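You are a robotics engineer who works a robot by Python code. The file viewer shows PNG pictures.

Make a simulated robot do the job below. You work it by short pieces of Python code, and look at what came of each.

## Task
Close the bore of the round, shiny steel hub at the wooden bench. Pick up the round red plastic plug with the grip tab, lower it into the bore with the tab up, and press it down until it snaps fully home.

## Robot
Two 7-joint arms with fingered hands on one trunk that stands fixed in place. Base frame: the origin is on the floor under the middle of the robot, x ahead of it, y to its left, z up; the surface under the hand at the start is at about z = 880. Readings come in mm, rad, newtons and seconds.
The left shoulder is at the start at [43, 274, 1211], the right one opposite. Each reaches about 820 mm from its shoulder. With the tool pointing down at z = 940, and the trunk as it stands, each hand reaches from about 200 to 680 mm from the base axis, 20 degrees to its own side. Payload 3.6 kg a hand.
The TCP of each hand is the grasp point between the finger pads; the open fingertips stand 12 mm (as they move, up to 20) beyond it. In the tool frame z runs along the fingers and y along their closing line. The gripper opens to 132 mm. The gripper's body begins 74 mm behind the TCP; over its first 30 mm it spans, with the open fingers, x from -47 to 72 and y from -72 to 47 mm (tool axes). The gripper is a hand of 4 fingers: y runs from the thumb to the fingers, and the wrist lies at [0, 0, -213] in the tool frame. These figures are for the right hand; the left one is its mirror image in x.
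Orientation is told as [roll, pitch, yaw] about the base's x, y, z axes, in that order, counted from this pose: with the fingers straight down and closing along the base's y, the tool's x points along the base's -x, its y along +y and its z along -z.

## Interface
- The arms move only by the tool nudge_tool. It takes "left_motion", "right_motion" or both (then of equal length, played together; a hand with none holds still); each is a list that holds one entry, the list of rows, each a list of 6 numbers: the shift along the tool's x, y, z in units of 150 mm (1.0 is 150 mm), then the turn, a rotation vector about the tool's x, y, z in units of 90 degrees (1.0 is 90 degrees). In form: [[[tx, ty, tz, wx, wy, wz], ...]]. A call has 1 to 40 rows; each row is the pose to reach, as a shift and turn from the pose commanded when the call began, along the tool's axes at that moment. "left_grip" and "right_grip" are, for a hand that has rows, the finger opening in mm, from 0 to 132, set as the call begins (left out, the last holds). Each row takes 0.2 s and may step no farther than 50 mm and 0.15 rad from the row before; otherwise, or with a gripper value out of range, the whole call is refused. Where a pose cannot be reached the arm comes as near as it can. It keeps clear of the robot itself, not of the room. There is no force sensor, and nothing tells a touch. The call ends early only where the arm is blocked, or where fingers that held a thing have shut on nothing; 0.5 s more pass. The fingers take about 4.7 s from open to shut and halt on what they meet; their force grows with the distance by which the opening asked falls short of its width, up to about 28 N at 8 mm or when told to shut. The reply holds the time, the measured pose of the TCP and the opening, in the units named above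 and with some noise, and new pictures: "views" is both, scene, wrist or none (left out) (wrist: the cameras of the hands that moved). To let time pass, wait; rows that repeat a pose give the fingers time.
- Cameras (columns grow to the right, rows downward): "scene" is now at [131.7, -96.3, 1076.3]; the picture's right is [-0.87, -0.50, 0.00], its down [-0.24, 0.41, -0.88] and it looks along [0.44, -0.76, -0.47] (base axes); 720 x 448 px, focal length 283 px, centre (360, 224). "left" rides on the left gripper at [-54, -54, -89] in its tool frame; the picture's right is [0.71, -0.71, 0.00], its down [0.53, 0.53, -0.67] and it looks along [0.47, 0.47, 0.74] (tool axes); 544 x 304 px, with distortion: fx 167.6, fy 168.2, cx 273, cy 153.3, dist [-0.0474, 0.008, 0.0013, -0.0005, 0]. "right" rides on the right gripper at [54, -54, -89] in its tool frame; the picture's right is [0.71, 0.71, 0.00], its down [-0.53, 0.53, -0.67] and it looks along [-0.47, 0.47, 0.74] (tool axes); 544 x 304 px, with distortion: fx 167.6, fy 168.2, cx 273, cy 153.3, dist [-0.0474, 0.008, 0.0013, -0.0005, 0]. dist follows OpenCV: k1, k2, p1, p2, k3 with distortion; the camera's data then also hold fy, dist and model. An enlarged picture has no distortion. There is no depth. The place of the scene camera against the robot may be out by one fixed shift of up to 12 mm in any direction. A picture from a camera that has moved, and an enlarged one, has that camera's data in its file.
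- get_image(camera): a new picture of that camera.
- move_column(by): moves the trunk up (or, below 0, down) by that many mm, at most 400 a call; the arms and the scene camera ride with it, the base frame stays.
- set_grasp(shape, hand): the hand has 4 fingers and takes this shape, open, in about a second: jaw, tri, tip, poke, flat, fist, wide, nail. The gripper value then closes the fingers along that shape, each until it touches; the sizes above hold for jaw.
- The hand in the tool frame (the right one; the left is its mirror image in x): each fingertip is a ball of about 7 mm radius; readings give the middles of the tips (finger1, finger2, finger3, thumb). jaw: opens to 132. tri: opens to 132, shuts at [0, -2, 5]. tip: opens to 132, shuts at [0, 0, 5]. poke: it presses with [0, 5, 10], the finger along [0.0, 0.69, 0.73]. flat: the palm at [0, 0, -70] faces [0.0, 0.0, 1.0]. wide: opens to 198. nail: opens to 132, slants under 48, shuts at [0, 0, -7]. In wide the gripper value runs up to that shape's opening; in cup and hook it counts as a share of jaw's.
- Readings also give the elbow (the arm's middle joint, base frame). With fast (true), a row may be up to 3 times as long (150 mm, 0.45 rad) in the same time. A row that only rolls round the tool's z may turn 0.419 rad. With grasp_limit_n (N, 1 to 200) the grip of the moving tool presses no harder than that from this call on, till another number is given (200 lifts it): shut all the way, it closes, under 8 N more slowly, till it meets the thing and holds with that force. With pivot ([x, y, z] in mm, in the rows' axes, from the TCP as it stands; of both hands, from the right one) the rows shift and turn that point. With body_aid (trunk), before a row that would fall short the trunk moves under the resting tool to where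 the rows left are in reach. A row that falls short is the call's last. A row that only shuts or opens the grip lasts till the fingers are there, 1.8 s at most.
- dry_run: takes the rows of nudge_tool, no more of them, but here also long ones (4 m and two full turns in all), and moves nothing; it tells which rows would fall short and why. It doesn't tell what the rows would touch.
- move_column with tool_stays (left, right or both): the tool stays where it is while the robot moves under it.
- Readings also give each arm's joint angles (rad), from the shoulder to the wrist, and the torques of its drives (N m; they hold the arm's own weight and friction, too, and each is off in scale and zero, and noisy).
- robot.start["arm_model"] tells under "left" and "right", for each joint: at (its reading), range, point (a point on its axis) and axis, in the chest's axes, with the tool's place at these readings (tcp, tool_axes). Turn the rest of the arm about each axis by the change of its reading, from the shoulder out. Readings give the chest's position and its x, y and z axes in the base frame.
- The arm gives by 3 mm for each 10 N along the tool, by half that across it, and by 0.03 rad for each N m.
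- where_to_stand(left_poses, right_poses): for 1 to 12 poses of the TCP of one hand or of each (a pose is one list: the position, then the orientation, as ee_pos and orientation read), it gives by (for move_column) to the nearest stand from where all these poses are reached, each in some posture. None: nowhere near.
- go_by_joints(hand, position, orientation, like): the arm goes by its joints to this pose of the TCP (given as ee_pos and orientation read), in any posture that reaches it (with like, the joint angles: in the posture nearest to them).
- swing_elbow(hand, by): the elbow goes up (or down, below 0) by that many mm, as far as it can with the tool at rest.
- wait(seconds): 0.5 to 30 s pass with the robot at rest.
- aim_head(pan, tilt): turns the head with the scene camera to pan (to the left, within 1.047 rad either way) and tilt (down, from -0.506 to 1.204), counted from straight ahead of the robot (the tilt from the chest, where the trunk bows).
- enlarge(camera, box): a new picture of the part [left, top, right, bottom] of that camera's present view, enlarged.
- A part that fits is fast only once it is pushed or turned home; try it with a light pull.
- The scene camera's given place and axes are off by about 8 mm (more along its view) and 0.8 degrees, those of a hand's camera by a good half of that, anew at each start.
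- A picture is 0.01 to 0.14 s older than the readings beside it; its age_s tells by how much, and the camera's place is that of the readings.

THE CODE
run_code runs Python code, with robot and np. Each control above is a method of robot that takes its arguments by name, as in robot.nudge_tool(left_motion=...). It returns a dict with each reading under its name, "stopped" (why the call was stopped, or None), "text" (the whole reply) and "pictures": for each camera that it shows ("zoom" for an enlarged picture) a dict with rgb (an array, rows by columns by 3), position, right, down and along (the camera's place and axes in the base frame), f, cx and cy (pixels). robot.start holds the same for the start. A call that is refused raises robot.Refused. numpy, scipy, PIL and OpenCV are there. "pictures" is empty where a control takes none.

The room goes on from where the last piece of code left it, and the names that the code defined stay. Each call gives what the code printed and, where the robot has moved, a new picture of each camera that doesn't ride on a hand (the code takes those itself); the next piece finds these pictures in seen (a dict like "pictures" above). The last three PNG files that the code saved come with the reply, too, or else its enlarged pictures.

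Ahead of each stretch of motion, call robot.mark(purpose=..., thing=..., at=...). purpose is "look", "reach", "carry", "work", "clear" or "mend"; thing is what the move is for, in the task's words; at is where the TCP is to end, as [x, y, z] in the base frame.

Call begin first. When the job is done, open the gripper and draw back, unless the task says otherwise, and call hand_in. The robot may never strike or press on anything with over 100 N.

Request:
begin()

```text
The code runs in /workdir/runs/start0.
time_s: 0.0
left_ee_pos: [354.1, -17.7, 1215.3]
left_orientation: [0.0, 0.0, 0.003]
left_gripper_width: 131.9
left_shape: jaw
left_fingertips: [[-73.5, -0.5, 5.2], [0.0, 72.5, 4.5], [73.2, 0.5, 5.6], [0.4, -72.6, 4.6]]
left_joint angles: [1.951, 0.445, -1.019, 1.501, -1.187, 1.861, 0.012]
left_joint torques: [16.54, 5.54, 3.31, -0.29, 0.03, -0.06, 0.0]
left_elbow: [329.8, 253.2, 1337.2]
right_ee_pos: [348.5, -402.0, 1192.9]
right_orientation: [0.001, 0.001, 0.002]
right_gripper_width: 132.0
right_shape: jaw
right_fingertips: [[72.1, -0.6, 4.9], [-0.2, 71.8, 5.1], [-71.7, -0.7, 5.4], [0.0, -73.1, 5.0]]
right_joint angles: [1.244, 1.593, -0.588, 1.93, -1.15, 2.011, 2.353]
right_joint torques: [7.84, 5.16, 4.6, -1.61, -0.02, 0.03, 0.03]
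right_elbow: [151.2, -562.9, 1274.3]
trunk travel left (down, up): [-461.0, 215.0]
chest position: [5.2, -0.7, 1184.2]
chest axes: [[0.9998, 0.0004, -0.0188], [-0.0004, 1.0, 0.0001], [0.0188, 0.0, 0.9998]]
head pan, tilt: [-1.051, 0.494]
at 0 s; pictures: scene
```

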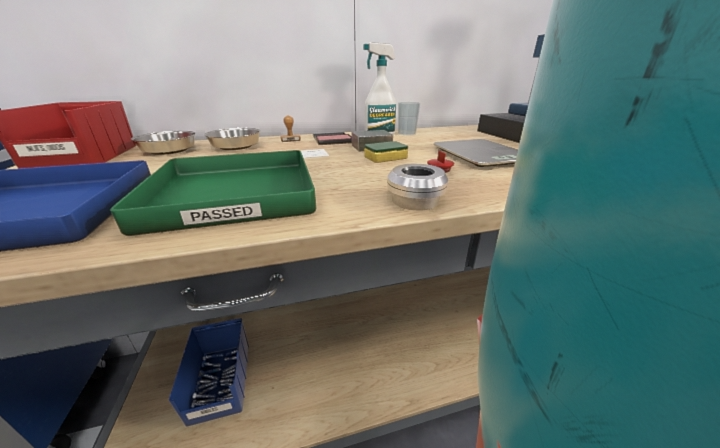

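```python
from PIL import Image
import json
s=robot.start
print(s.keys())
print({k:v for k,v in s['pictures']['scene'].items() if k!='rgb'})
print(s['arm_model'])
z=robot.enlarge(camera='scene',box=[370,130,490,220])
print({k:v for k,v in z['pictures']['zoom'].items() if k!='rgb'}, z['pictures']['zoom']['rgb'].shape)
Image.fromarray(z['pictures']['zoom']['rgb']).save('z0.png')
r=robot.get_image(camera='right')
print(r['text'])
Image.fromarray(r['pictures']['right']['rgb']).save('r0.png')
l=robot.get_image(camera='left')
Image.fromarray(l['pictures']['left']['rgb']).save('l0.png')
```

```text
dict_keys(['stopped', 'text', 'time_s', 'left_ee_pos', 'left_orientation', 'left_gripper_width', 'left_shape', 'left_fingertips', 'left_joint angles', 'left_joint torques', 'left_elbow', 'right_ee_pos', 'right_orientation', 'right_gripper_width', 'right_shape', 'right_fingertips', 'right_joint angles', 'right_joint torques', 'right_elbow', 'trunk travel left (down, up)', 'chest position', 'chest axes', 'head pan, tilt', 'pictures', 'arm_model'])
{'position': array([ 131.7,  -96.3, 1076.3]), 'right': array([-8.672e-01, -4.979e-01,  6.000e-04]), 'down': array([-0.2366,  0.4109, -0.8804]), 'along': array([ 0.4381, -0.7637, -0.4741]), 'f': 283.0, 'cx': 360.0, 'cy': 224.0, 'age_s': 0.05}
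{'left': {'at': [1.95198, 0.44419, -1.01927, 1.50029, -1.1877, 1.86122, 0.01222], 'range': [[-1.15192, 2.96706], [-0.40143, 2.56563], [-2.56563, 2.56563], [0.03491, 2.51327], [-2.86234, 2.86234], [-2.00713, 2.00713], [-3.00197, 3.00197]], 'point': [[19.0, 214.6, 1.5], [37.7, 274.5, 27.8], [123.6, 277.2, 64.8], [321.8, 255.4, 158.6], [347.2, 169.9, 195.9], [344.0, -17.7, 252.0], [345.0, -17.7, 197.0]], 'axis': [[0.0002, -0.9554, -0.2955], [-0.3726, -0.2743, 0.8865], [-0.9183, -0.0286, -0.3949], [0.3874, -0.27, -0.8815], [0.0165, 0.958, -0.2862], [0.9998, -0.0116, 0.0188], [-0.0188, 0.0001, 0.9998]], 'slides': [False, False, False, False, False, False, False], 'tcp': [348.0, -17.7, 39.1], 'tool_axes': [[-0.9998, -0.0006, -0.0188], [-0.0006, 1.0, -0.0001], [0.0188, -0.0001, -0.9998]]}, 'right': {'at': [1.24355, 1.59436, -0.58887, 1.92981, -1.14965, 2.01132, 2.35305], 'range': [[-1.15192, 2.96706], [-0.40143, 2.56563], [-2.56563, 2.56563], [0.03491, 2.51327], [-2.86234, 2.86234], [-2.00713, 2.00713], [-3.00197, 3.00197]], 'point': [[19.0, -214.5, 1.5], [38.1, -278.5, 14.6], [62.3, -367.0, 33.3], [141.2, -563.8, 93.0], [214.5, -527.5, 144.5], [338.4, -402.5, 230.5], [339.5, -402.5, 175.5]], 'axis': [[-0.0002, -0.9553, 0.2956], [-0.3207, -0.2799, -0.9049], [0.2583, -0.945, 0.2007], [-0.5796, 0.0146, 0.8148], [0.6329, 0.6379, 0.4387], [-0.7054, 0.7087, -0.0128], [0.0187, 0.0005, -0.9998]], 'slides': [False, False, False, False, False, False, False], 'tcp': [342.4, -402.4, 17.6], 'tool_axes': [[-0.9998, -0.0009, -0.0187], [-0.0009, 1.0, 0.0005], [0.0187, 0.0005, -0.9998]]}}
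{'position': array([ 131.7,  -96.3, 1076.3]), 'right': array([-8.672e-01, -4.979e-01,  6.000e-04]), 'down': array([-0.2366,  0.4109, -0.8804]), 'along': array([ 0.4381, -0.7637, -0.4741]), 'f': 1408.9, 'cx': 11.6, 'cy': 467.9, 'age_s': 0.05} (448, 720, 3)
taken
at 0 s; pictures: z0.png, r0.png, l0.png
```

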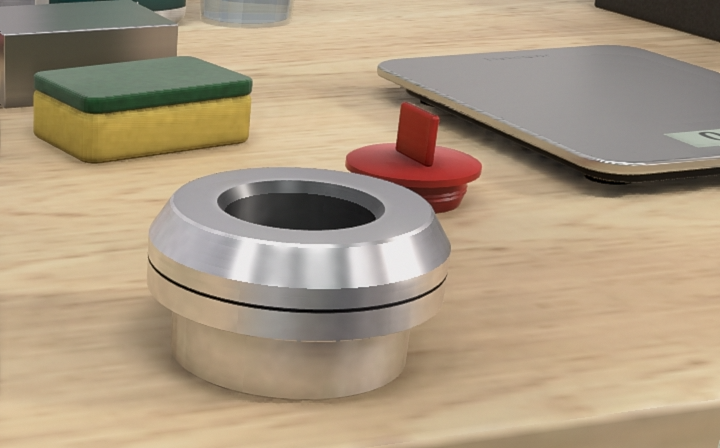

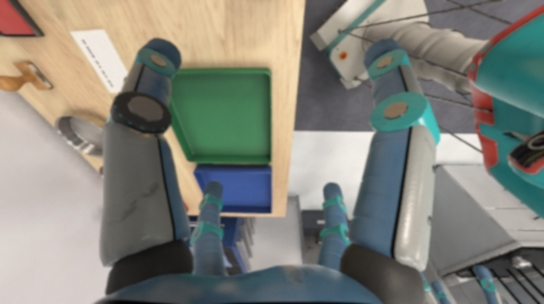

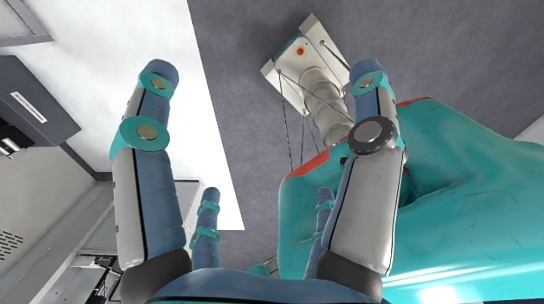

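```python
def ray(p,u,v):
    d=np.array(p['along'])+np.array(p['right'])*(u-p['cx'])/p['f']+np.array(p['down'])*(v-p['cy'])/p.get('fy',p['f'])
    return d/np.linalg.norm(d)
def hit(p,u,v,z):
    d=ray(p,u,v); o=np.array(p['position'])
    return o+d*(z-o[2])/d[2]
def proj(p,X):
    X=np.atleast_2d(X)-np.array(p['position'])
    zz=X@np.array(p['along'])
    return np.stack([p['cx']+p['f']*(X@np.array(p['right']))/zz,p['cy']+p.get('fy',p['f'])*(X@np.array(p['down']))/zz],1)
Z0=z['pictures']['zoom']
for n,(u,v) in dict(hubfront=(290,399),hubl=(174,358),hubr=(408,360),plugbase=(432,212)).items():
    print(n,hit(Z0,u,v,880))
za=robot.enlarge(camera='scene',box=[378,155,458,215])['pictures']['zoom']
zb=robot.enlarge(camera='scene',box=[415,143,467,178])['pictures']['zoom']
for p in (za,zb): print({k:v for k,v in p.items() if k!='rgb'})
Image.fromarray(za['rgb']).save('za.png');Image.fromarray(zb['rgb']).save('zb.png')
Image.fromarray(s['pictures']['scene']['rgb']).resize((1440,896),Image.LANCZOS).save('sc.png')
print({k:v for k,v in r['pictures']['right'].items() if k!='rgb'})
```

```text
hubfront [ 258.47892365 -498.15916759  880.        ]
hubl [ 304.38721446 -509.44807716  880.        ]
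hubr [ 234.18468243 -547.93041399  880.        ]
plugbase [ 270.67411001 -713.24413881  880.        ]
{'position': array([ 131.7,  -96.3, 1076.3]), 'right': array([-8.672e-01, -4.979e-01,  6.000e-04]), 'down': array([-0.2366,  0.4109, -0.8804]), 'along': array([ 0.4381, -0.7637, -0.4741]), 'f': 2113.4, 'cx': -73.1, 'cy': 515.2, 'age_s': 0.05}
{'position': array([ 131.7,  -96.3, 1076.3]), 'right': array([-8.672e-01, -4.979e-01,  6.000e-04]), 'down': array([-0.2366,  0.4109, -0.8804]), 'along': array([ 0.4381, -0.7637, -0.4741]), 'f': 3623.0, 'cx': -676.8, 'cy': 1036.8, 'age_s': 0.05}
{'position': array([ 294.4, -455. , 1282.6]), 'right': array([-7.082e-01,  7.060e-01,  7.000e-04]), 'down': array([0.5251, 0.5262, 0.6689]), 'along': array([ 0.4718,  0.4741, -0.7434]), 'f': 167.6, 'cx': 273.0, 'cy': 153.3, 'fy': 168.2, 'dist': array([-0.0474,  0.008 ,  0.0013, -0.0005,  0.    ]), 'model': 'radial', 'age_s': 0.04}
at 0 s; pictures: za.png, zb.png, sc.png
```

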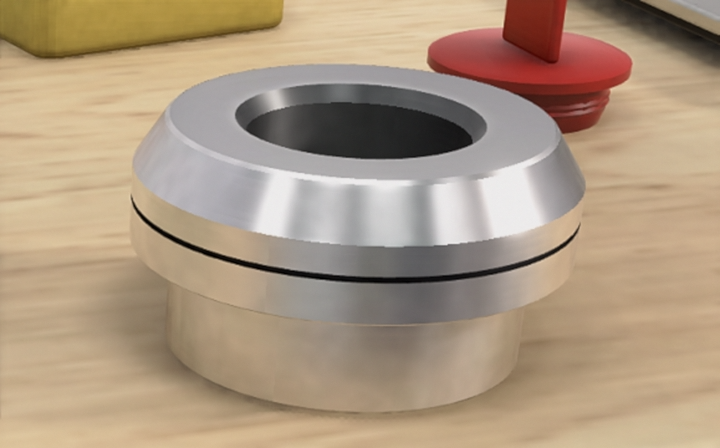

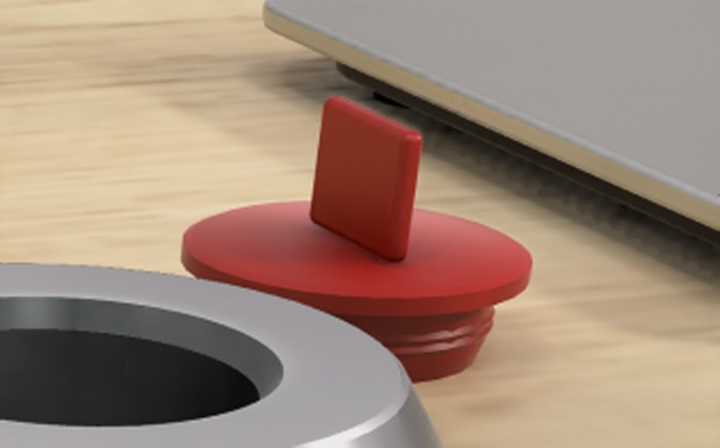

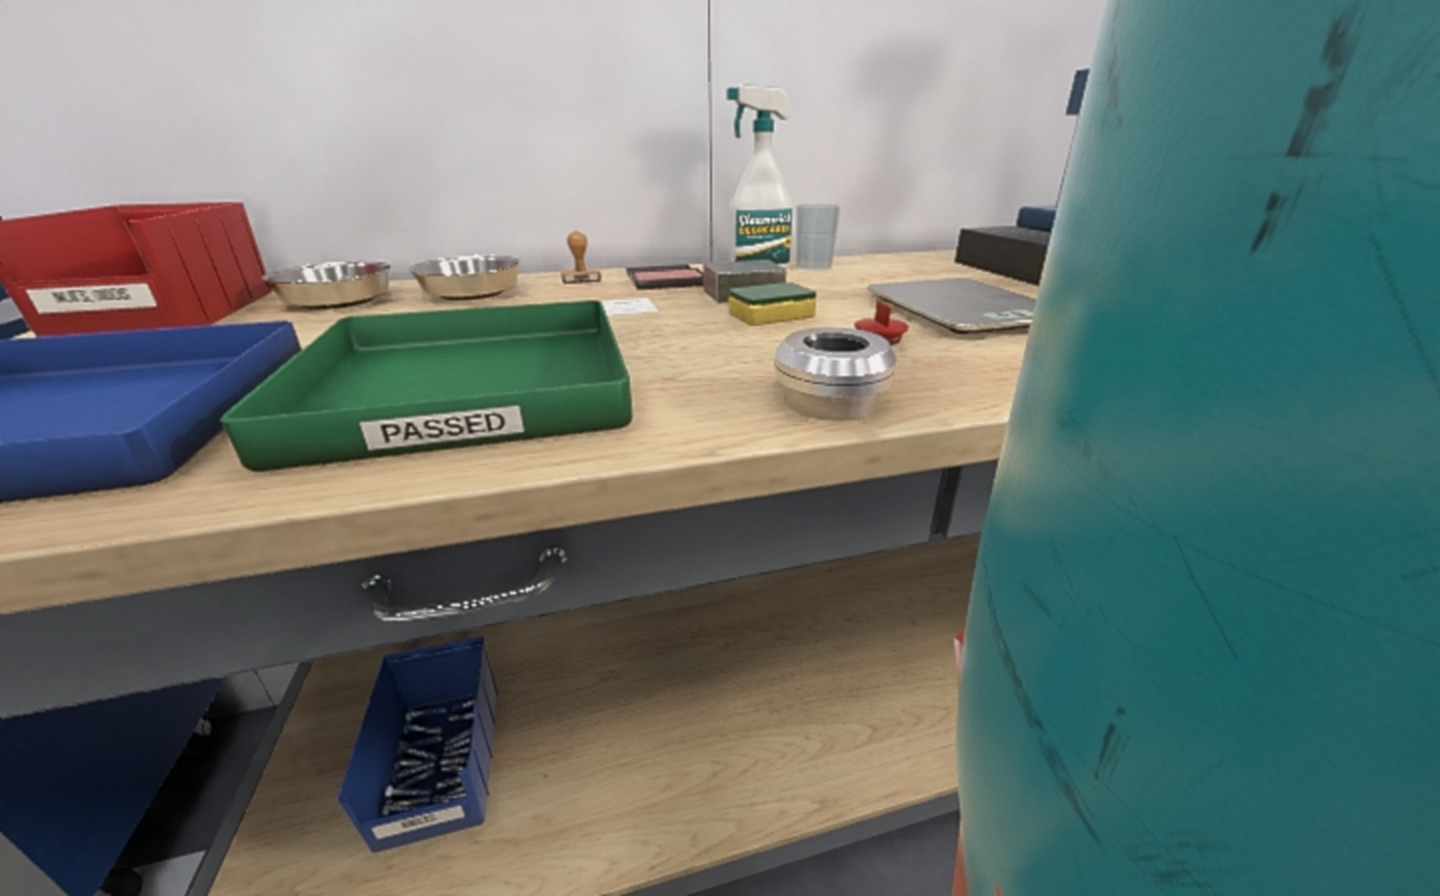

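```python
import cv2
from scipy.optimize import least_squares
def fitc(p,pts,z):
    P=np.array([hit(p,u,v,z)[:2] for u,v in pts])
    A=np.c_[2*P,np.ones(len(P))]; b=(P**2).sum(1)
    x=np.linalg.lstsq(A,b,rcond=None)[0]; r=np.sqrt(x[2]+x[0]**2+x[1]**2)
    return x[:2].round(1),round(r,1),(np.linalg.norm(P-x[:2],axis=1)-r).round(1)
print('base',fitc(za,[(167,335),(180,363),(220,388),(280,405),(350,412),(420,408),(480,392),(510,372),(520,345)],880))
for zz in (920,925,930,935,940):
    print(zz,'top',fitc(za,[(165,112),(200,82),(320,64),(430,71),(520,97),(561,135),(540,160),(480,176),(380,181),(280,170),(200,146)],zz))
    print(zz,'bore',fitc(za,[(235,115),(340,84),(487,128),(380,158),(270,91),(450,100),(290,148)],zz))
for zz in (892,896,900):
    print(zz,'flange',fitc(zb,[(182,240),(300,201),(532,262),(400,298),(220,212),(480,224),(480,290),(250,279)],zz))
    print([hit(zb,u,v,zz).round(1) for u,v in [(311,220),(392,262),(406,259)]])
zc=robot.enlarge(camera='right',box=[130,0,330,180])['pictures']['zoom']
zd=robot.enlarge(camera='right',box=[0,0,180,120])['pictures']['zoom']
ze=robot.enlarge(camera='scene',box=[260,105,380,180])['pictures']['zoom']
for n,p in (('zc',zc),('zd',zd),('ze',ze)):
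    print({k:v for k,v in p.items() if k!='rgb'},p['rgb'].shape); Image.fromarray(p['rgb']).save(n+'.png')
```

```text
base (array([ 273.8, -535.6]), np.float64(40.5), array([-1.1,  0.2,  1. ,  0.6, -0.1, -0.7, -0.7, -0.2,  1. ]))
920 top (array([ 285.9, -574.2]), np.float64(45.9), array([ 0.9, -0. , -0.6,  0.2, -0.4,  0.4,  0.7, -0.1, -0.6, -0.6,  0.2]))
920 bore (array([ 285.8, -573.1]), np.float64(29.2), array([ 0.5, -0.5,  0.5, -0.7, -0. ,  0.1,  0.1]))
925 top (array([ 281. , -558.9]), np.float64(44.5), array([ 0.8, -0. , -0.6,  0.2, -0.4,  0.4,  0.7, -0.1, -0.6, -0.6,  0.2]))
925 bore (array([ 280.9, -557.8]), np.float64(28.2), array([ 0.5, -0.5,  0.5, -0.6, -0. ,  0.1,  0.1]))
930 top (array([ 276. , -543.6]), np.float64(43.0), array([ 0.8, -0. , -0.6,  0.2, -0.4,  0.4,  0.7, -0.1, -0.6, -0.6,  0.2]))
930 bore (array([ 276. , -542.6]), np.float64(27.3), array([ 0.4, -0.5,  0.4, -0.6, -0. ,  0.1,  0.1]))
935 top (array([ 271.1, -528.3]), np.float64(41.5), array([ 0.8, -0. , -0.6,  0.2, -0.4,  0.4,  0.6, -0.1, -0.6, -0.5,  0.2]))
935 bore (array([ 271.1, -527.3]), np.float64(26.4), array([ 0.4, -0.5,  0.4, -0.6, -0. ,  0.1,  0.1]))
940 top (array([ 266.2, -513. ]), np.float64(40.0), array([ 0.8, -0. , -0.6,  0.2, -0.4,  0.4,  0.6, -0.1, -0.6, -0.5,  0.2]))
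940 bore (array([ 266.1, -512.1]), np.float64(25.4), array([ 0.4, -0.5,  0.4, -0.6, -0. ,  0.1,  0.1]))
892 flange (array([ 290.2, -746.5]), np.float64(30.6), array([ 0. ,  0.3, -0.1,  0.4, -0.4,  0.1, -0.4,  0. ]))
[array([ 302.3, -760.1,  892. ]), array([ 282. , -740.5,  892. ]), array([ 280.3, -743.6,  892. ])]
896 flange (array([ 286.7, -732.3]), np.float64(30.0), array([ 0. ,  0.3, -0.1,  0.4, -0.4,  0.1, -0.4,  0. ]))
[array([ 298.6, -745.7,  896. ]), array([ 278.7, -726.5,  896. ]), array([ 277.1, -729.6,  896. ])]
900 flange (array([ 283.3, -718.2]), np.float64(29.3), array([ 0. ,  0.3, -0.1,  0.4, -0.4,  0.1, -0.4,  0. ]))
[array([ 294.9, -731.3,  900. ]), array([ 275.4, -712.5,  900. ]), array([ 273.8, -715.5,  900. ])]
{'position': array([ 294.4, -455. , 1282.6]), 'right': array([-7.082e-01,  7.060e-01,  7.000e-04]), 'down': array([0.5251, 0.5262, 0.6689]), 'along': array([ 0.4718,  0.4741, -0.7434]), 'f': 270.5, 'cx': 346.5, 'cy': 263.0, 'age_s': 0.04} (307, 544, 3)
{'position': array([ 294.4, -455. , 1282.6]), 'right': array([-7.082e-01,  7.060e-01,  7.000e-04]), 'down': array([0.5251, 0.5262, 0.6689]), 'along': array([ 0.4718,  0.4741, -0.7434]), 'f': 393.8, 'cx': 693.0, 'cy': 386.6, 'age_s': 0.04} (307, 544, 3)
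{'position': array([ 131.7,  -96.3, 1076.3]), 'right': array([-8.672e-01, -4.979e-01,  6.000e-04]), 'down': array([-0.2366,  0.4109, -0.8804]), 'along': array([ 0.4381, -0.7637, -0.4741]), 'f': 1690.7, 'cx': 598.9, 'cy': 710.8, 'age_s': 0.05} (448, 720, 3)
at 0 s; pictures: zc.png, zd.png, ze.png
```

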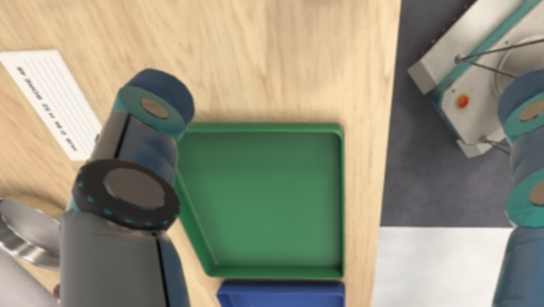

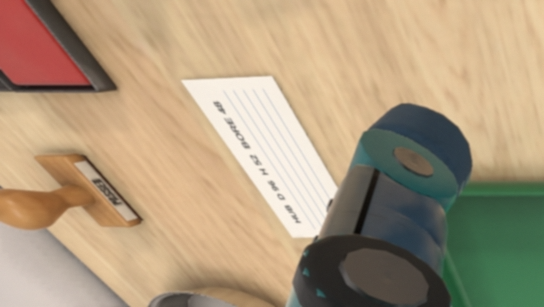

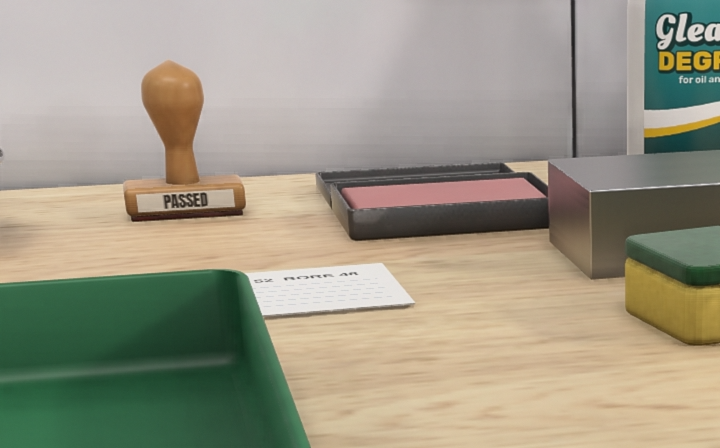

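```python
def tri(obs):
    A=np.zeros((3,3));b=np.zeros(3)
    for p,u,v in obs:
        d=ray(p,u,v);M=np.eye(3)-np.outer(d,d);A+=M;b+=M@np.array(p['position'])
    X=np.linalg.solve(A,b)
    return X.round(1),[round(float(np.linalg.norm(np.cross(ray(p,u,v),X-p['position']))),1) for p,u,v in obs]
print(tri([(zd,181,79),(ze,383,263)]),hit(zd,181,79,880),hit(ze,383,263,880))
print(tri([(zd,272,75),(ze,415,304)]),hit(zd,272,75,880),hit(ze,415,304,880))
S0=s['pictures']['scene']
print(tri([(zc,343,126),(S0,627/2,375/2)]))
print(tri([(zc,343,278),(S0,224/2,418/2)]))
zf=robot.enlarge(camera='right',box=[70,25,135,90])['pictures']['zoom']
Image.fromarray(zf['rgb']).rotate(-120,expand=True,resample=Image.BICUBIC).save('zf.png')
for yaw in (-2.36,-1.57,-0.78,0,0.78,1.57,2.36):
    print(yaw,robot.where_to_stand(right_poses=[[280,-710,912,0,0,yaw],[280,-710,1000,0,0,yaw],[270,-530,940,0,0,yaw],[270,-530,1000,0,0,yaw]])['text'])
```

```text
(array([ 600.2, -718.9,  890.6]), [1.8, 1.8]) [ 606.61973355 -726.6727163   880.        ] [ 629.79975069 -755.22680155  880.        ]
(array([ 546.9, -669. ,  890.3]), [1.9, 1.9]) [ 551.5678255  -675.36879034  880.        ] [ 572.70780606 -701.22375916  880.        ]
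(array([ 368.1, -388. ,  933.2]), [5.0, 5.0])
(array([ 544.4, -213.3,  932.8]), [2.8, 2.8])
-2.36 by: 0.0
-1.57 by: 0.0
-0.78 by: 0.0
0 by: 0.0
0.78 by: 0.0
1.57 by: 0.0
2.36 by: 0.0
at 0 s; pictures: scene, zf.png
```

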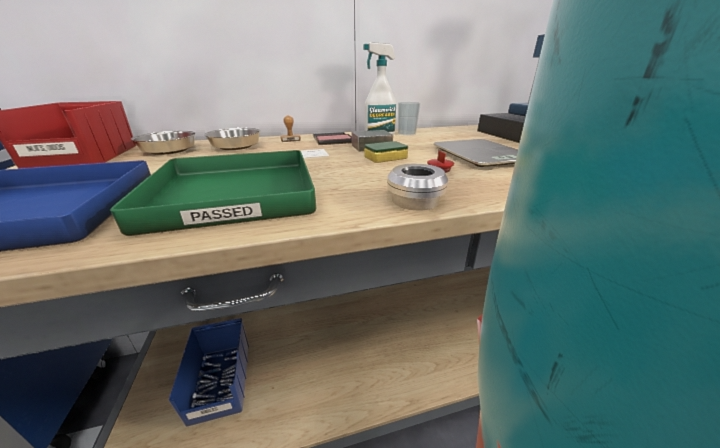

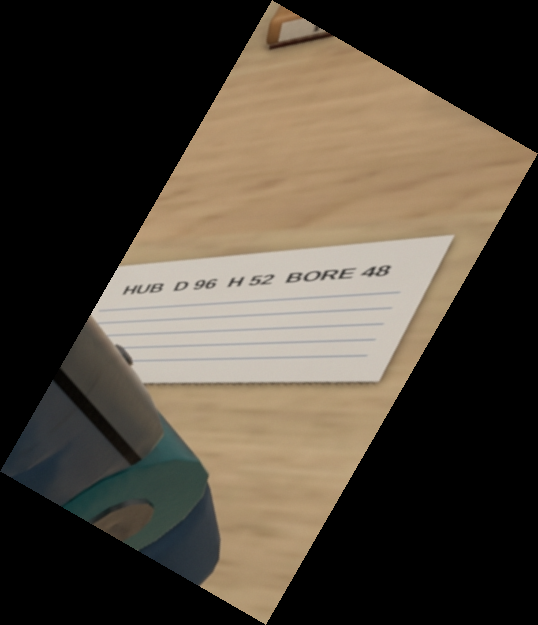

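```python
from scipy.spatial.transform import Rotation as Rot
R0=np.diag([-1.,1,-1])
def Rm(o): return Rot.from_euler('xyz',o).as_matrix()@R0
cmd={'p':np.array(s['right_ee_pos'],float),'R':Rm([0,0,0.001])}
def rows_for(poses):
    out=[]
    for p,R in poses:
        t=cmd['R'].T@(np.array(p)-cmd['p'])/150
        w=Rot.from_matrix(cmd['R'].T@R).as_rotvec()/(np.pi/2)
        out.append([float(x) for x in np.r_[t,w]])
    return [out]
def bez(ctrl,n,Rend=None,ease=True):
    ctrl=np.array([cmd['p']]+[np.array(c,float) for c in ctrl])
    def B(t):
        c=ctrl.copy()
        while len(c)>1: c=c[:-1]*(1-t)+c[1:]*t
        return c[0]
    ts=np.linspace(0,1,400);P=np.array([B(t) for t in ts]);L=np.r_[0,np.cumsum(np.linalg.norm(np.diff(P,axis=0),axis=1))]
    if Rend is None: Rend=cmd['R']
    w=Rot.from_matrix(cmd['R'].T@Rend).as_rotvec()
    out=[]
    for i in range(1,n+1):
        u=i/n
        if ease: u=0.5-0.5*np.cos(np.pi*u)
        out.append((B(np.interp(u*L[-1],L,ts)),cmd['R']@Rot.from_rotvec(w*u).as_matrix()))
    return out
log=[]
def show(r):
    print('t',r['time_s'],'stopped',r['stopped'],'pos',r['right_ee_pos'],'ori',r['right_orientation'],'w',r['right_gripper_width'])
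    print(' cmd',cmd['p'].round(1),'tips',r['right_fingertips']);print(' q',r['right_joint angles'],'tau',r['right_joint torques'],'elbow',r['right_elbow'],'chest',r['chest position'])
def go(poses,**kw):
    r=robot.nudge_tool(right_motion=rows_for(poses),**kw)
    cmd['p']=np.array(poses[-1][0],float);cmd['R']=poses[-1][1]
    log.append((dict(cmd),r));show(r)
    if r['stopped']: print(r['text'])
    return r
for n,(u,v,zz) in dict(sp1=(95,163,886),sp2=(250,140,886),sc1=(378,66,900),sc2=(600,167,900)).items(): print(n,hit(Z0,u,v,zz).round())
path=bez([[290,-650,1100],[278,-700,975]],14,Rm([0,0,np.radians(-44)]))
print(np.linalg.norm(np.diff([cmd['p']]+[p for p,_ in path],axis=0),axis=1).round())
Rg=Rm([0,0,np.radians(-44)])
print(robot.dry_run(right_motion=rows_for(path+[([278,-700,912],Rg),([278,-700,990],Rg),([269,-522,990],Rg),([269,-522,930],Rg)]))['text'])
```

```text
sp1 [ 426. -688.  886.]
sp2 [ 377. -764.  886.]
sc1 [ 353. -896.  900.]
sc2 [ 210. -750.  900.]
[ 5. 14. 23. 31. 37. 41. 43. 43. 41. 37. 31. 23. 14.  5.]
every row is in reach
right fingertips at the last pose, as now bent (base frame): [[216.0, -472.0, 927.0], [318.0, -471.0, 927.0], [320.0, -572.0, 927.0], [217.0, -575.0, 927.0]]
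at 0 s; pictures: scene
```

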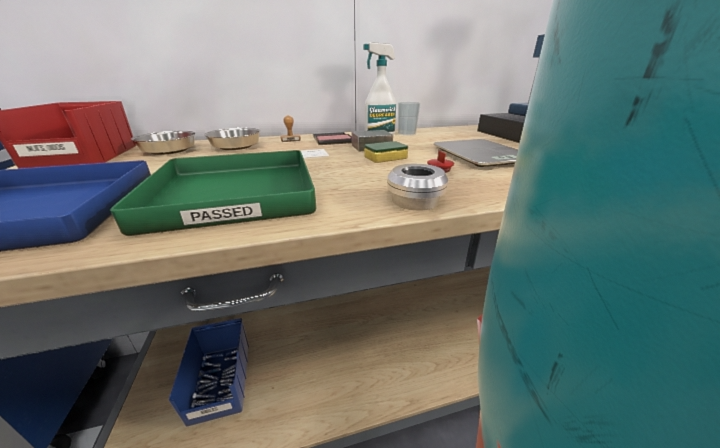

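```python
J0=robot.enlarge(camera='right',box=[100,20,446,214])['pictures']['zoom']
robot.mark(purpose='reach',thing='round red plastic plug with the grip tab',at=[278,-700,915])
r1=robot.set_grasp(shape='tip',hand='right'); show(r1)
r2=go(path,right_grip=40,views='both')
H1=r2['pictures']['right']
Image.fromarray(H1['rgb']).resize((1632,912),Image.LANCZOS).save('h1.png')
print({k:v for k,v in r2['pictures']['scene'].items() if k!='rgb'})
print({k:v for k,v in H1.items() if k!='rgb'})
s1=robot.enlarge(camera='scene',box=[385,95,505,180])['pictures']['zoom']
Image.fromarray(s1['rgb']).save('s1.png')
```

```text
t 0.9 stopped None pos [348.0, -401.8, 1192.5] ori [0.001, 0.003, 0.002] w 132.0
 cmd [ 348.5 -402.  1192.9] tips [[94.4, 0.7, -9.0], [-0.2, 71.8, 5.1], [-94.9, 0.6, -8.7], [0.0, -73.1, 5.0]]
 q [1.243, 1.595, -0.588, 1.932, -1.148, 2.011, 2.354] tau [7.84, 5.32, 4.58, -1.63, -0.01, 0.01, 0.03] elbow [151.2, -562.9, 1274.3] chest [5.2, -0.7, 1184.2]
t 4.7 stopped None pos [276.6, -700.6, 977.0] ori [0.001, 0.0, -0.765] w 40.0
 cmd [ 278. -700.  975.] tips [[95.8, 0.2, -9.0], [-0.4, 26.6, 4.8], [-95.7, -0.7, -9.4], [0.1, -26.2, 4.8]]
 q [0.675, 2.0, -1.199, 1.478, -1.077, 1.145, 1.946] tau [4.54, 12.03, 4.6, -2.36, 0.03, 0.11, 0.0] elbow [38.1, -574.1, 1297.4] chest [5.0, -0.6, 1184.5]
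{'position': array([ 131.5,  -96.2, 1076.6]), 'right': array([-8.673e-01, -4.978e-01,  5.000e-04]), 'down': array([-0.2364,  0.4109, -0.8805]), 'along': array([ 0.4381, -0.7638, -0.474 ]), 'f': 283.0, 'cx': 360.0, 'cy': 224.0, 'age_s': 0.033}
{'position': array([ 200.5, -700.4, 1066.7]), 'right': array([-0.023 ,  0.9998,  0.0013]), 'down': array([0.7438, 0.0162, 0.6682]), 'along': array([ 0.6679,  0.0164, -0.744 ]), 'f': 167.6, 'cx': 273.0, 'cy': 153.3, 'fy': 168.2, 'dist': array([-0.0474,  0.008 ,  0.0013, -0.0005,  0.    ]), 'model': 'radial', 'age_s': 0.023}
at 5 s; pictures: scene, h1.png, s1.png
```

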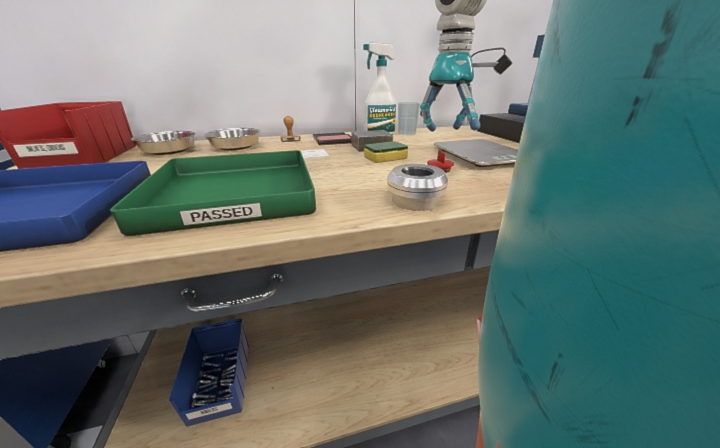

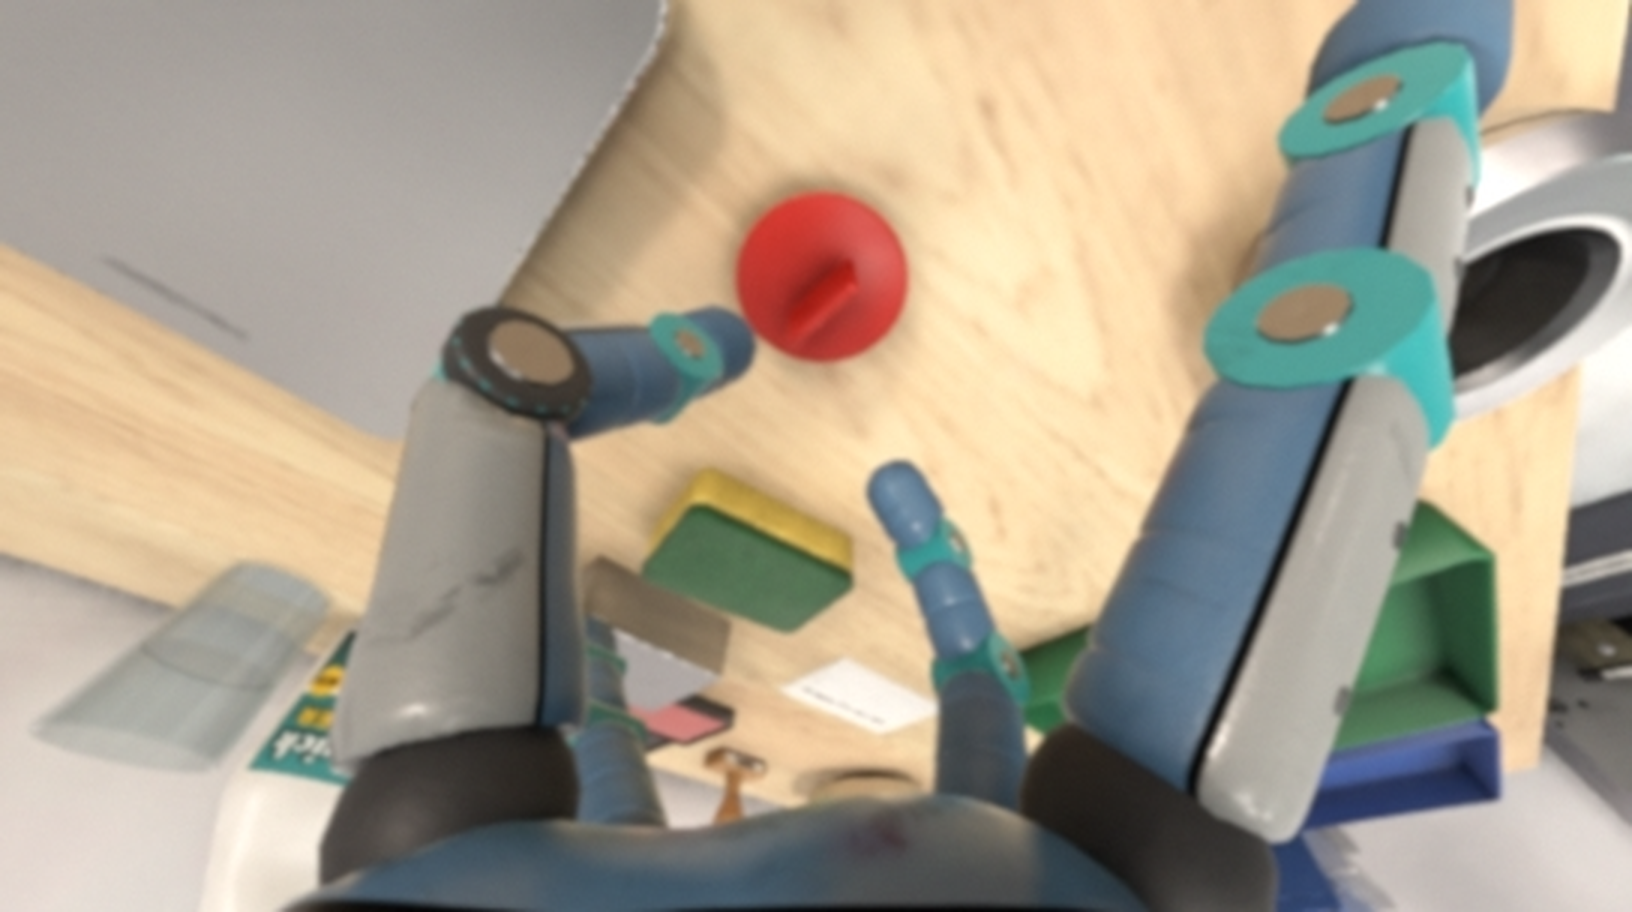

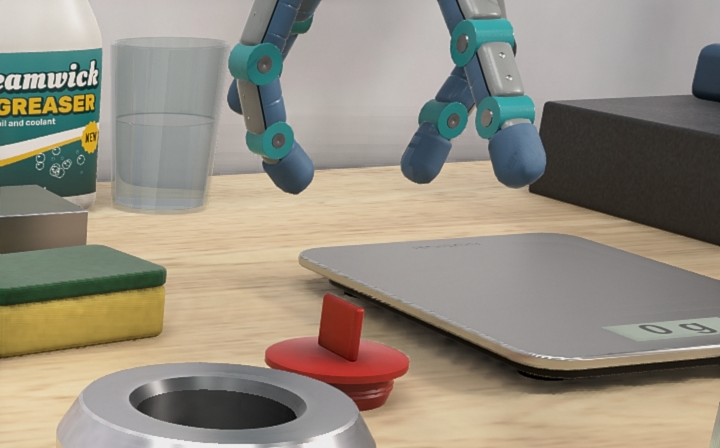

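```python
from PIL import ImageDraw
def tipsW(r): 
    return np.array(r['right_ee_pos'])+np.array(r['right_fingertips'])@Rm(r['right_orientation']).T
def overlay(p,name,balls=(),curves=(),sc=2,rad=7):
    im=Image.fromarray(p['rgb']); im=im.resize((im.width*sc,im.height*sc),Image.BICUBIC); d=ImageDraw.Draw(im)
    for X in balls:
        u,v=(proj(p,X)[0]+0.5)*sc; rr=rad*p['f']/((X-p['position'])@p['along'])*sc
        d.ellipse([u-rr,v-rr,u+rr,v+rr],outline=(255,255,0)); d.ellipse([u-2,v-2,u+2,v+2],fill=(255,255,0))
    for C in curves:
        d.line([tuple(x) for x in (proj(p,C)+0.5)*sc],fill=(0,255,0))
    im.save(name)
h1z=robot.enlarge(camera='right',box=[200,55,350,185])['pictures']['zoom']
h1p=robot.enlarge(camera='right',box=[238,58,310,126])['pictures']['zoom']
s1z=robot.enlarge(camera='scene',box=[415,100,485,140])['pictures']['zoom']
s1p=robot.enlarge(camera='scene',box=[415,143,467,178])['pictures']['zoom']
h1h=robot.enlarge(camera='right',box=[450,25,544,150])['pictures']['zoom']
overlay(h1z,'a.png',tipsW(r2));overlay(h1p,'b.png');overlay(s1z,'c.png',tipsW(r2))
for p in (h1z,h1p,s1z,s1p): print(p['f'],p['cx'],p['cy'],p['rgb'].shape,p['position'])
```

```text
387.8 266.9 233.2 (307, 544, 3) [ 200.5 -700.4 1066.7]
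739.0 267.3 427.3 (307, 544, 3) [ 200.5 -700.4 1066.7]
2911.3 -565.7 1293.7 (448, 720, 3) [ 131.5  -96.2 1076.6]
3623.0 -676.8 1036.8 (448, 720, 3) [ 131.5  -96.2 1076.6]
at 5 s; pictures: a.png, b.png, c.png
```

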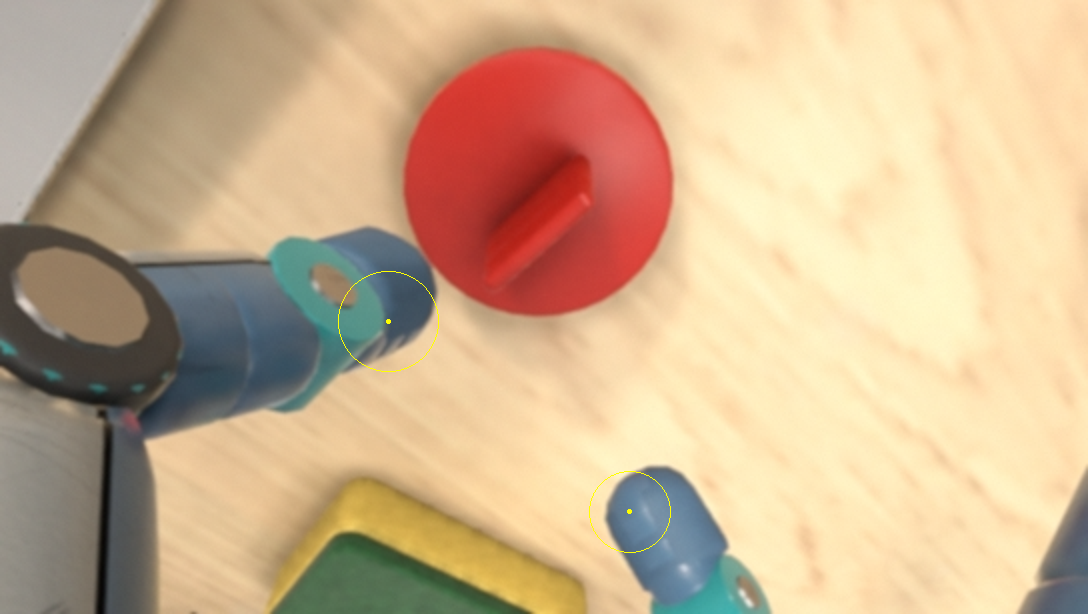

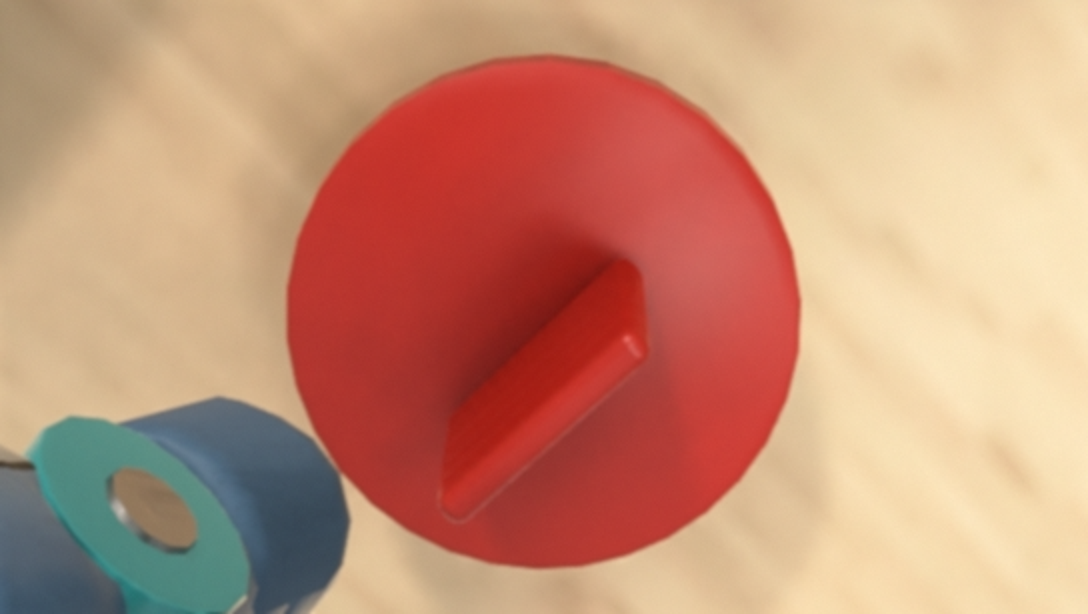

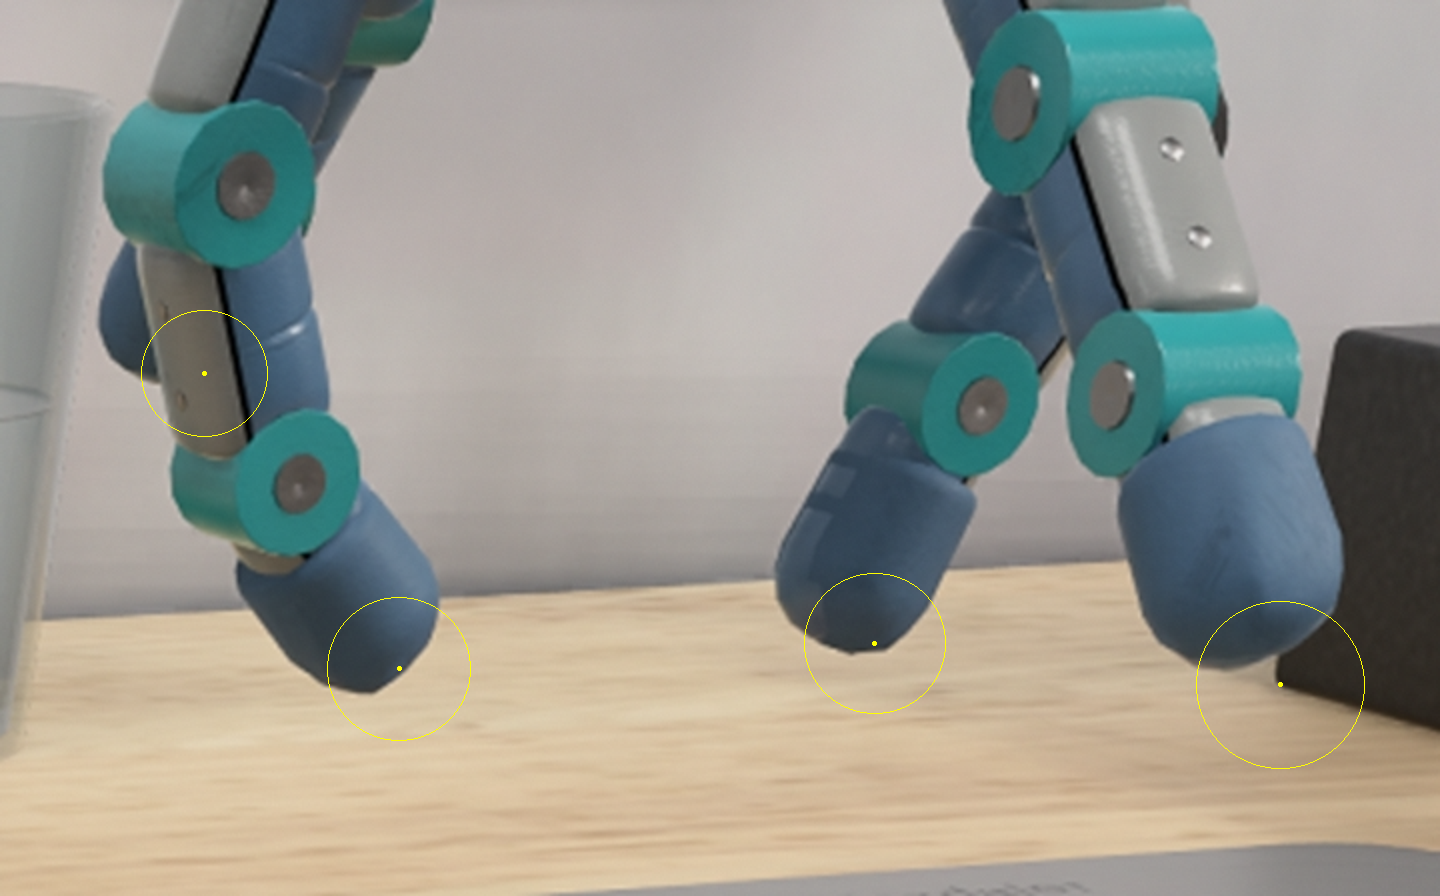

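```python
h1w=robot.enlarge(camera='right',box=[130,10,490,240])['pictures']['zoom']
overlay(h1w,'a.png',tipsW(r2),sc=3);overlay(J0,'b.png',tipsW(s),sc=3)
h1s=robot.enlarge(camera='right',box=[205,145,350,250])['pictures']['zoom']
overlay(h1s,'c.png',tipsW(r2),sc=3)
```

```text
at 5 s; pictures: a.png, b.png, c.png
```

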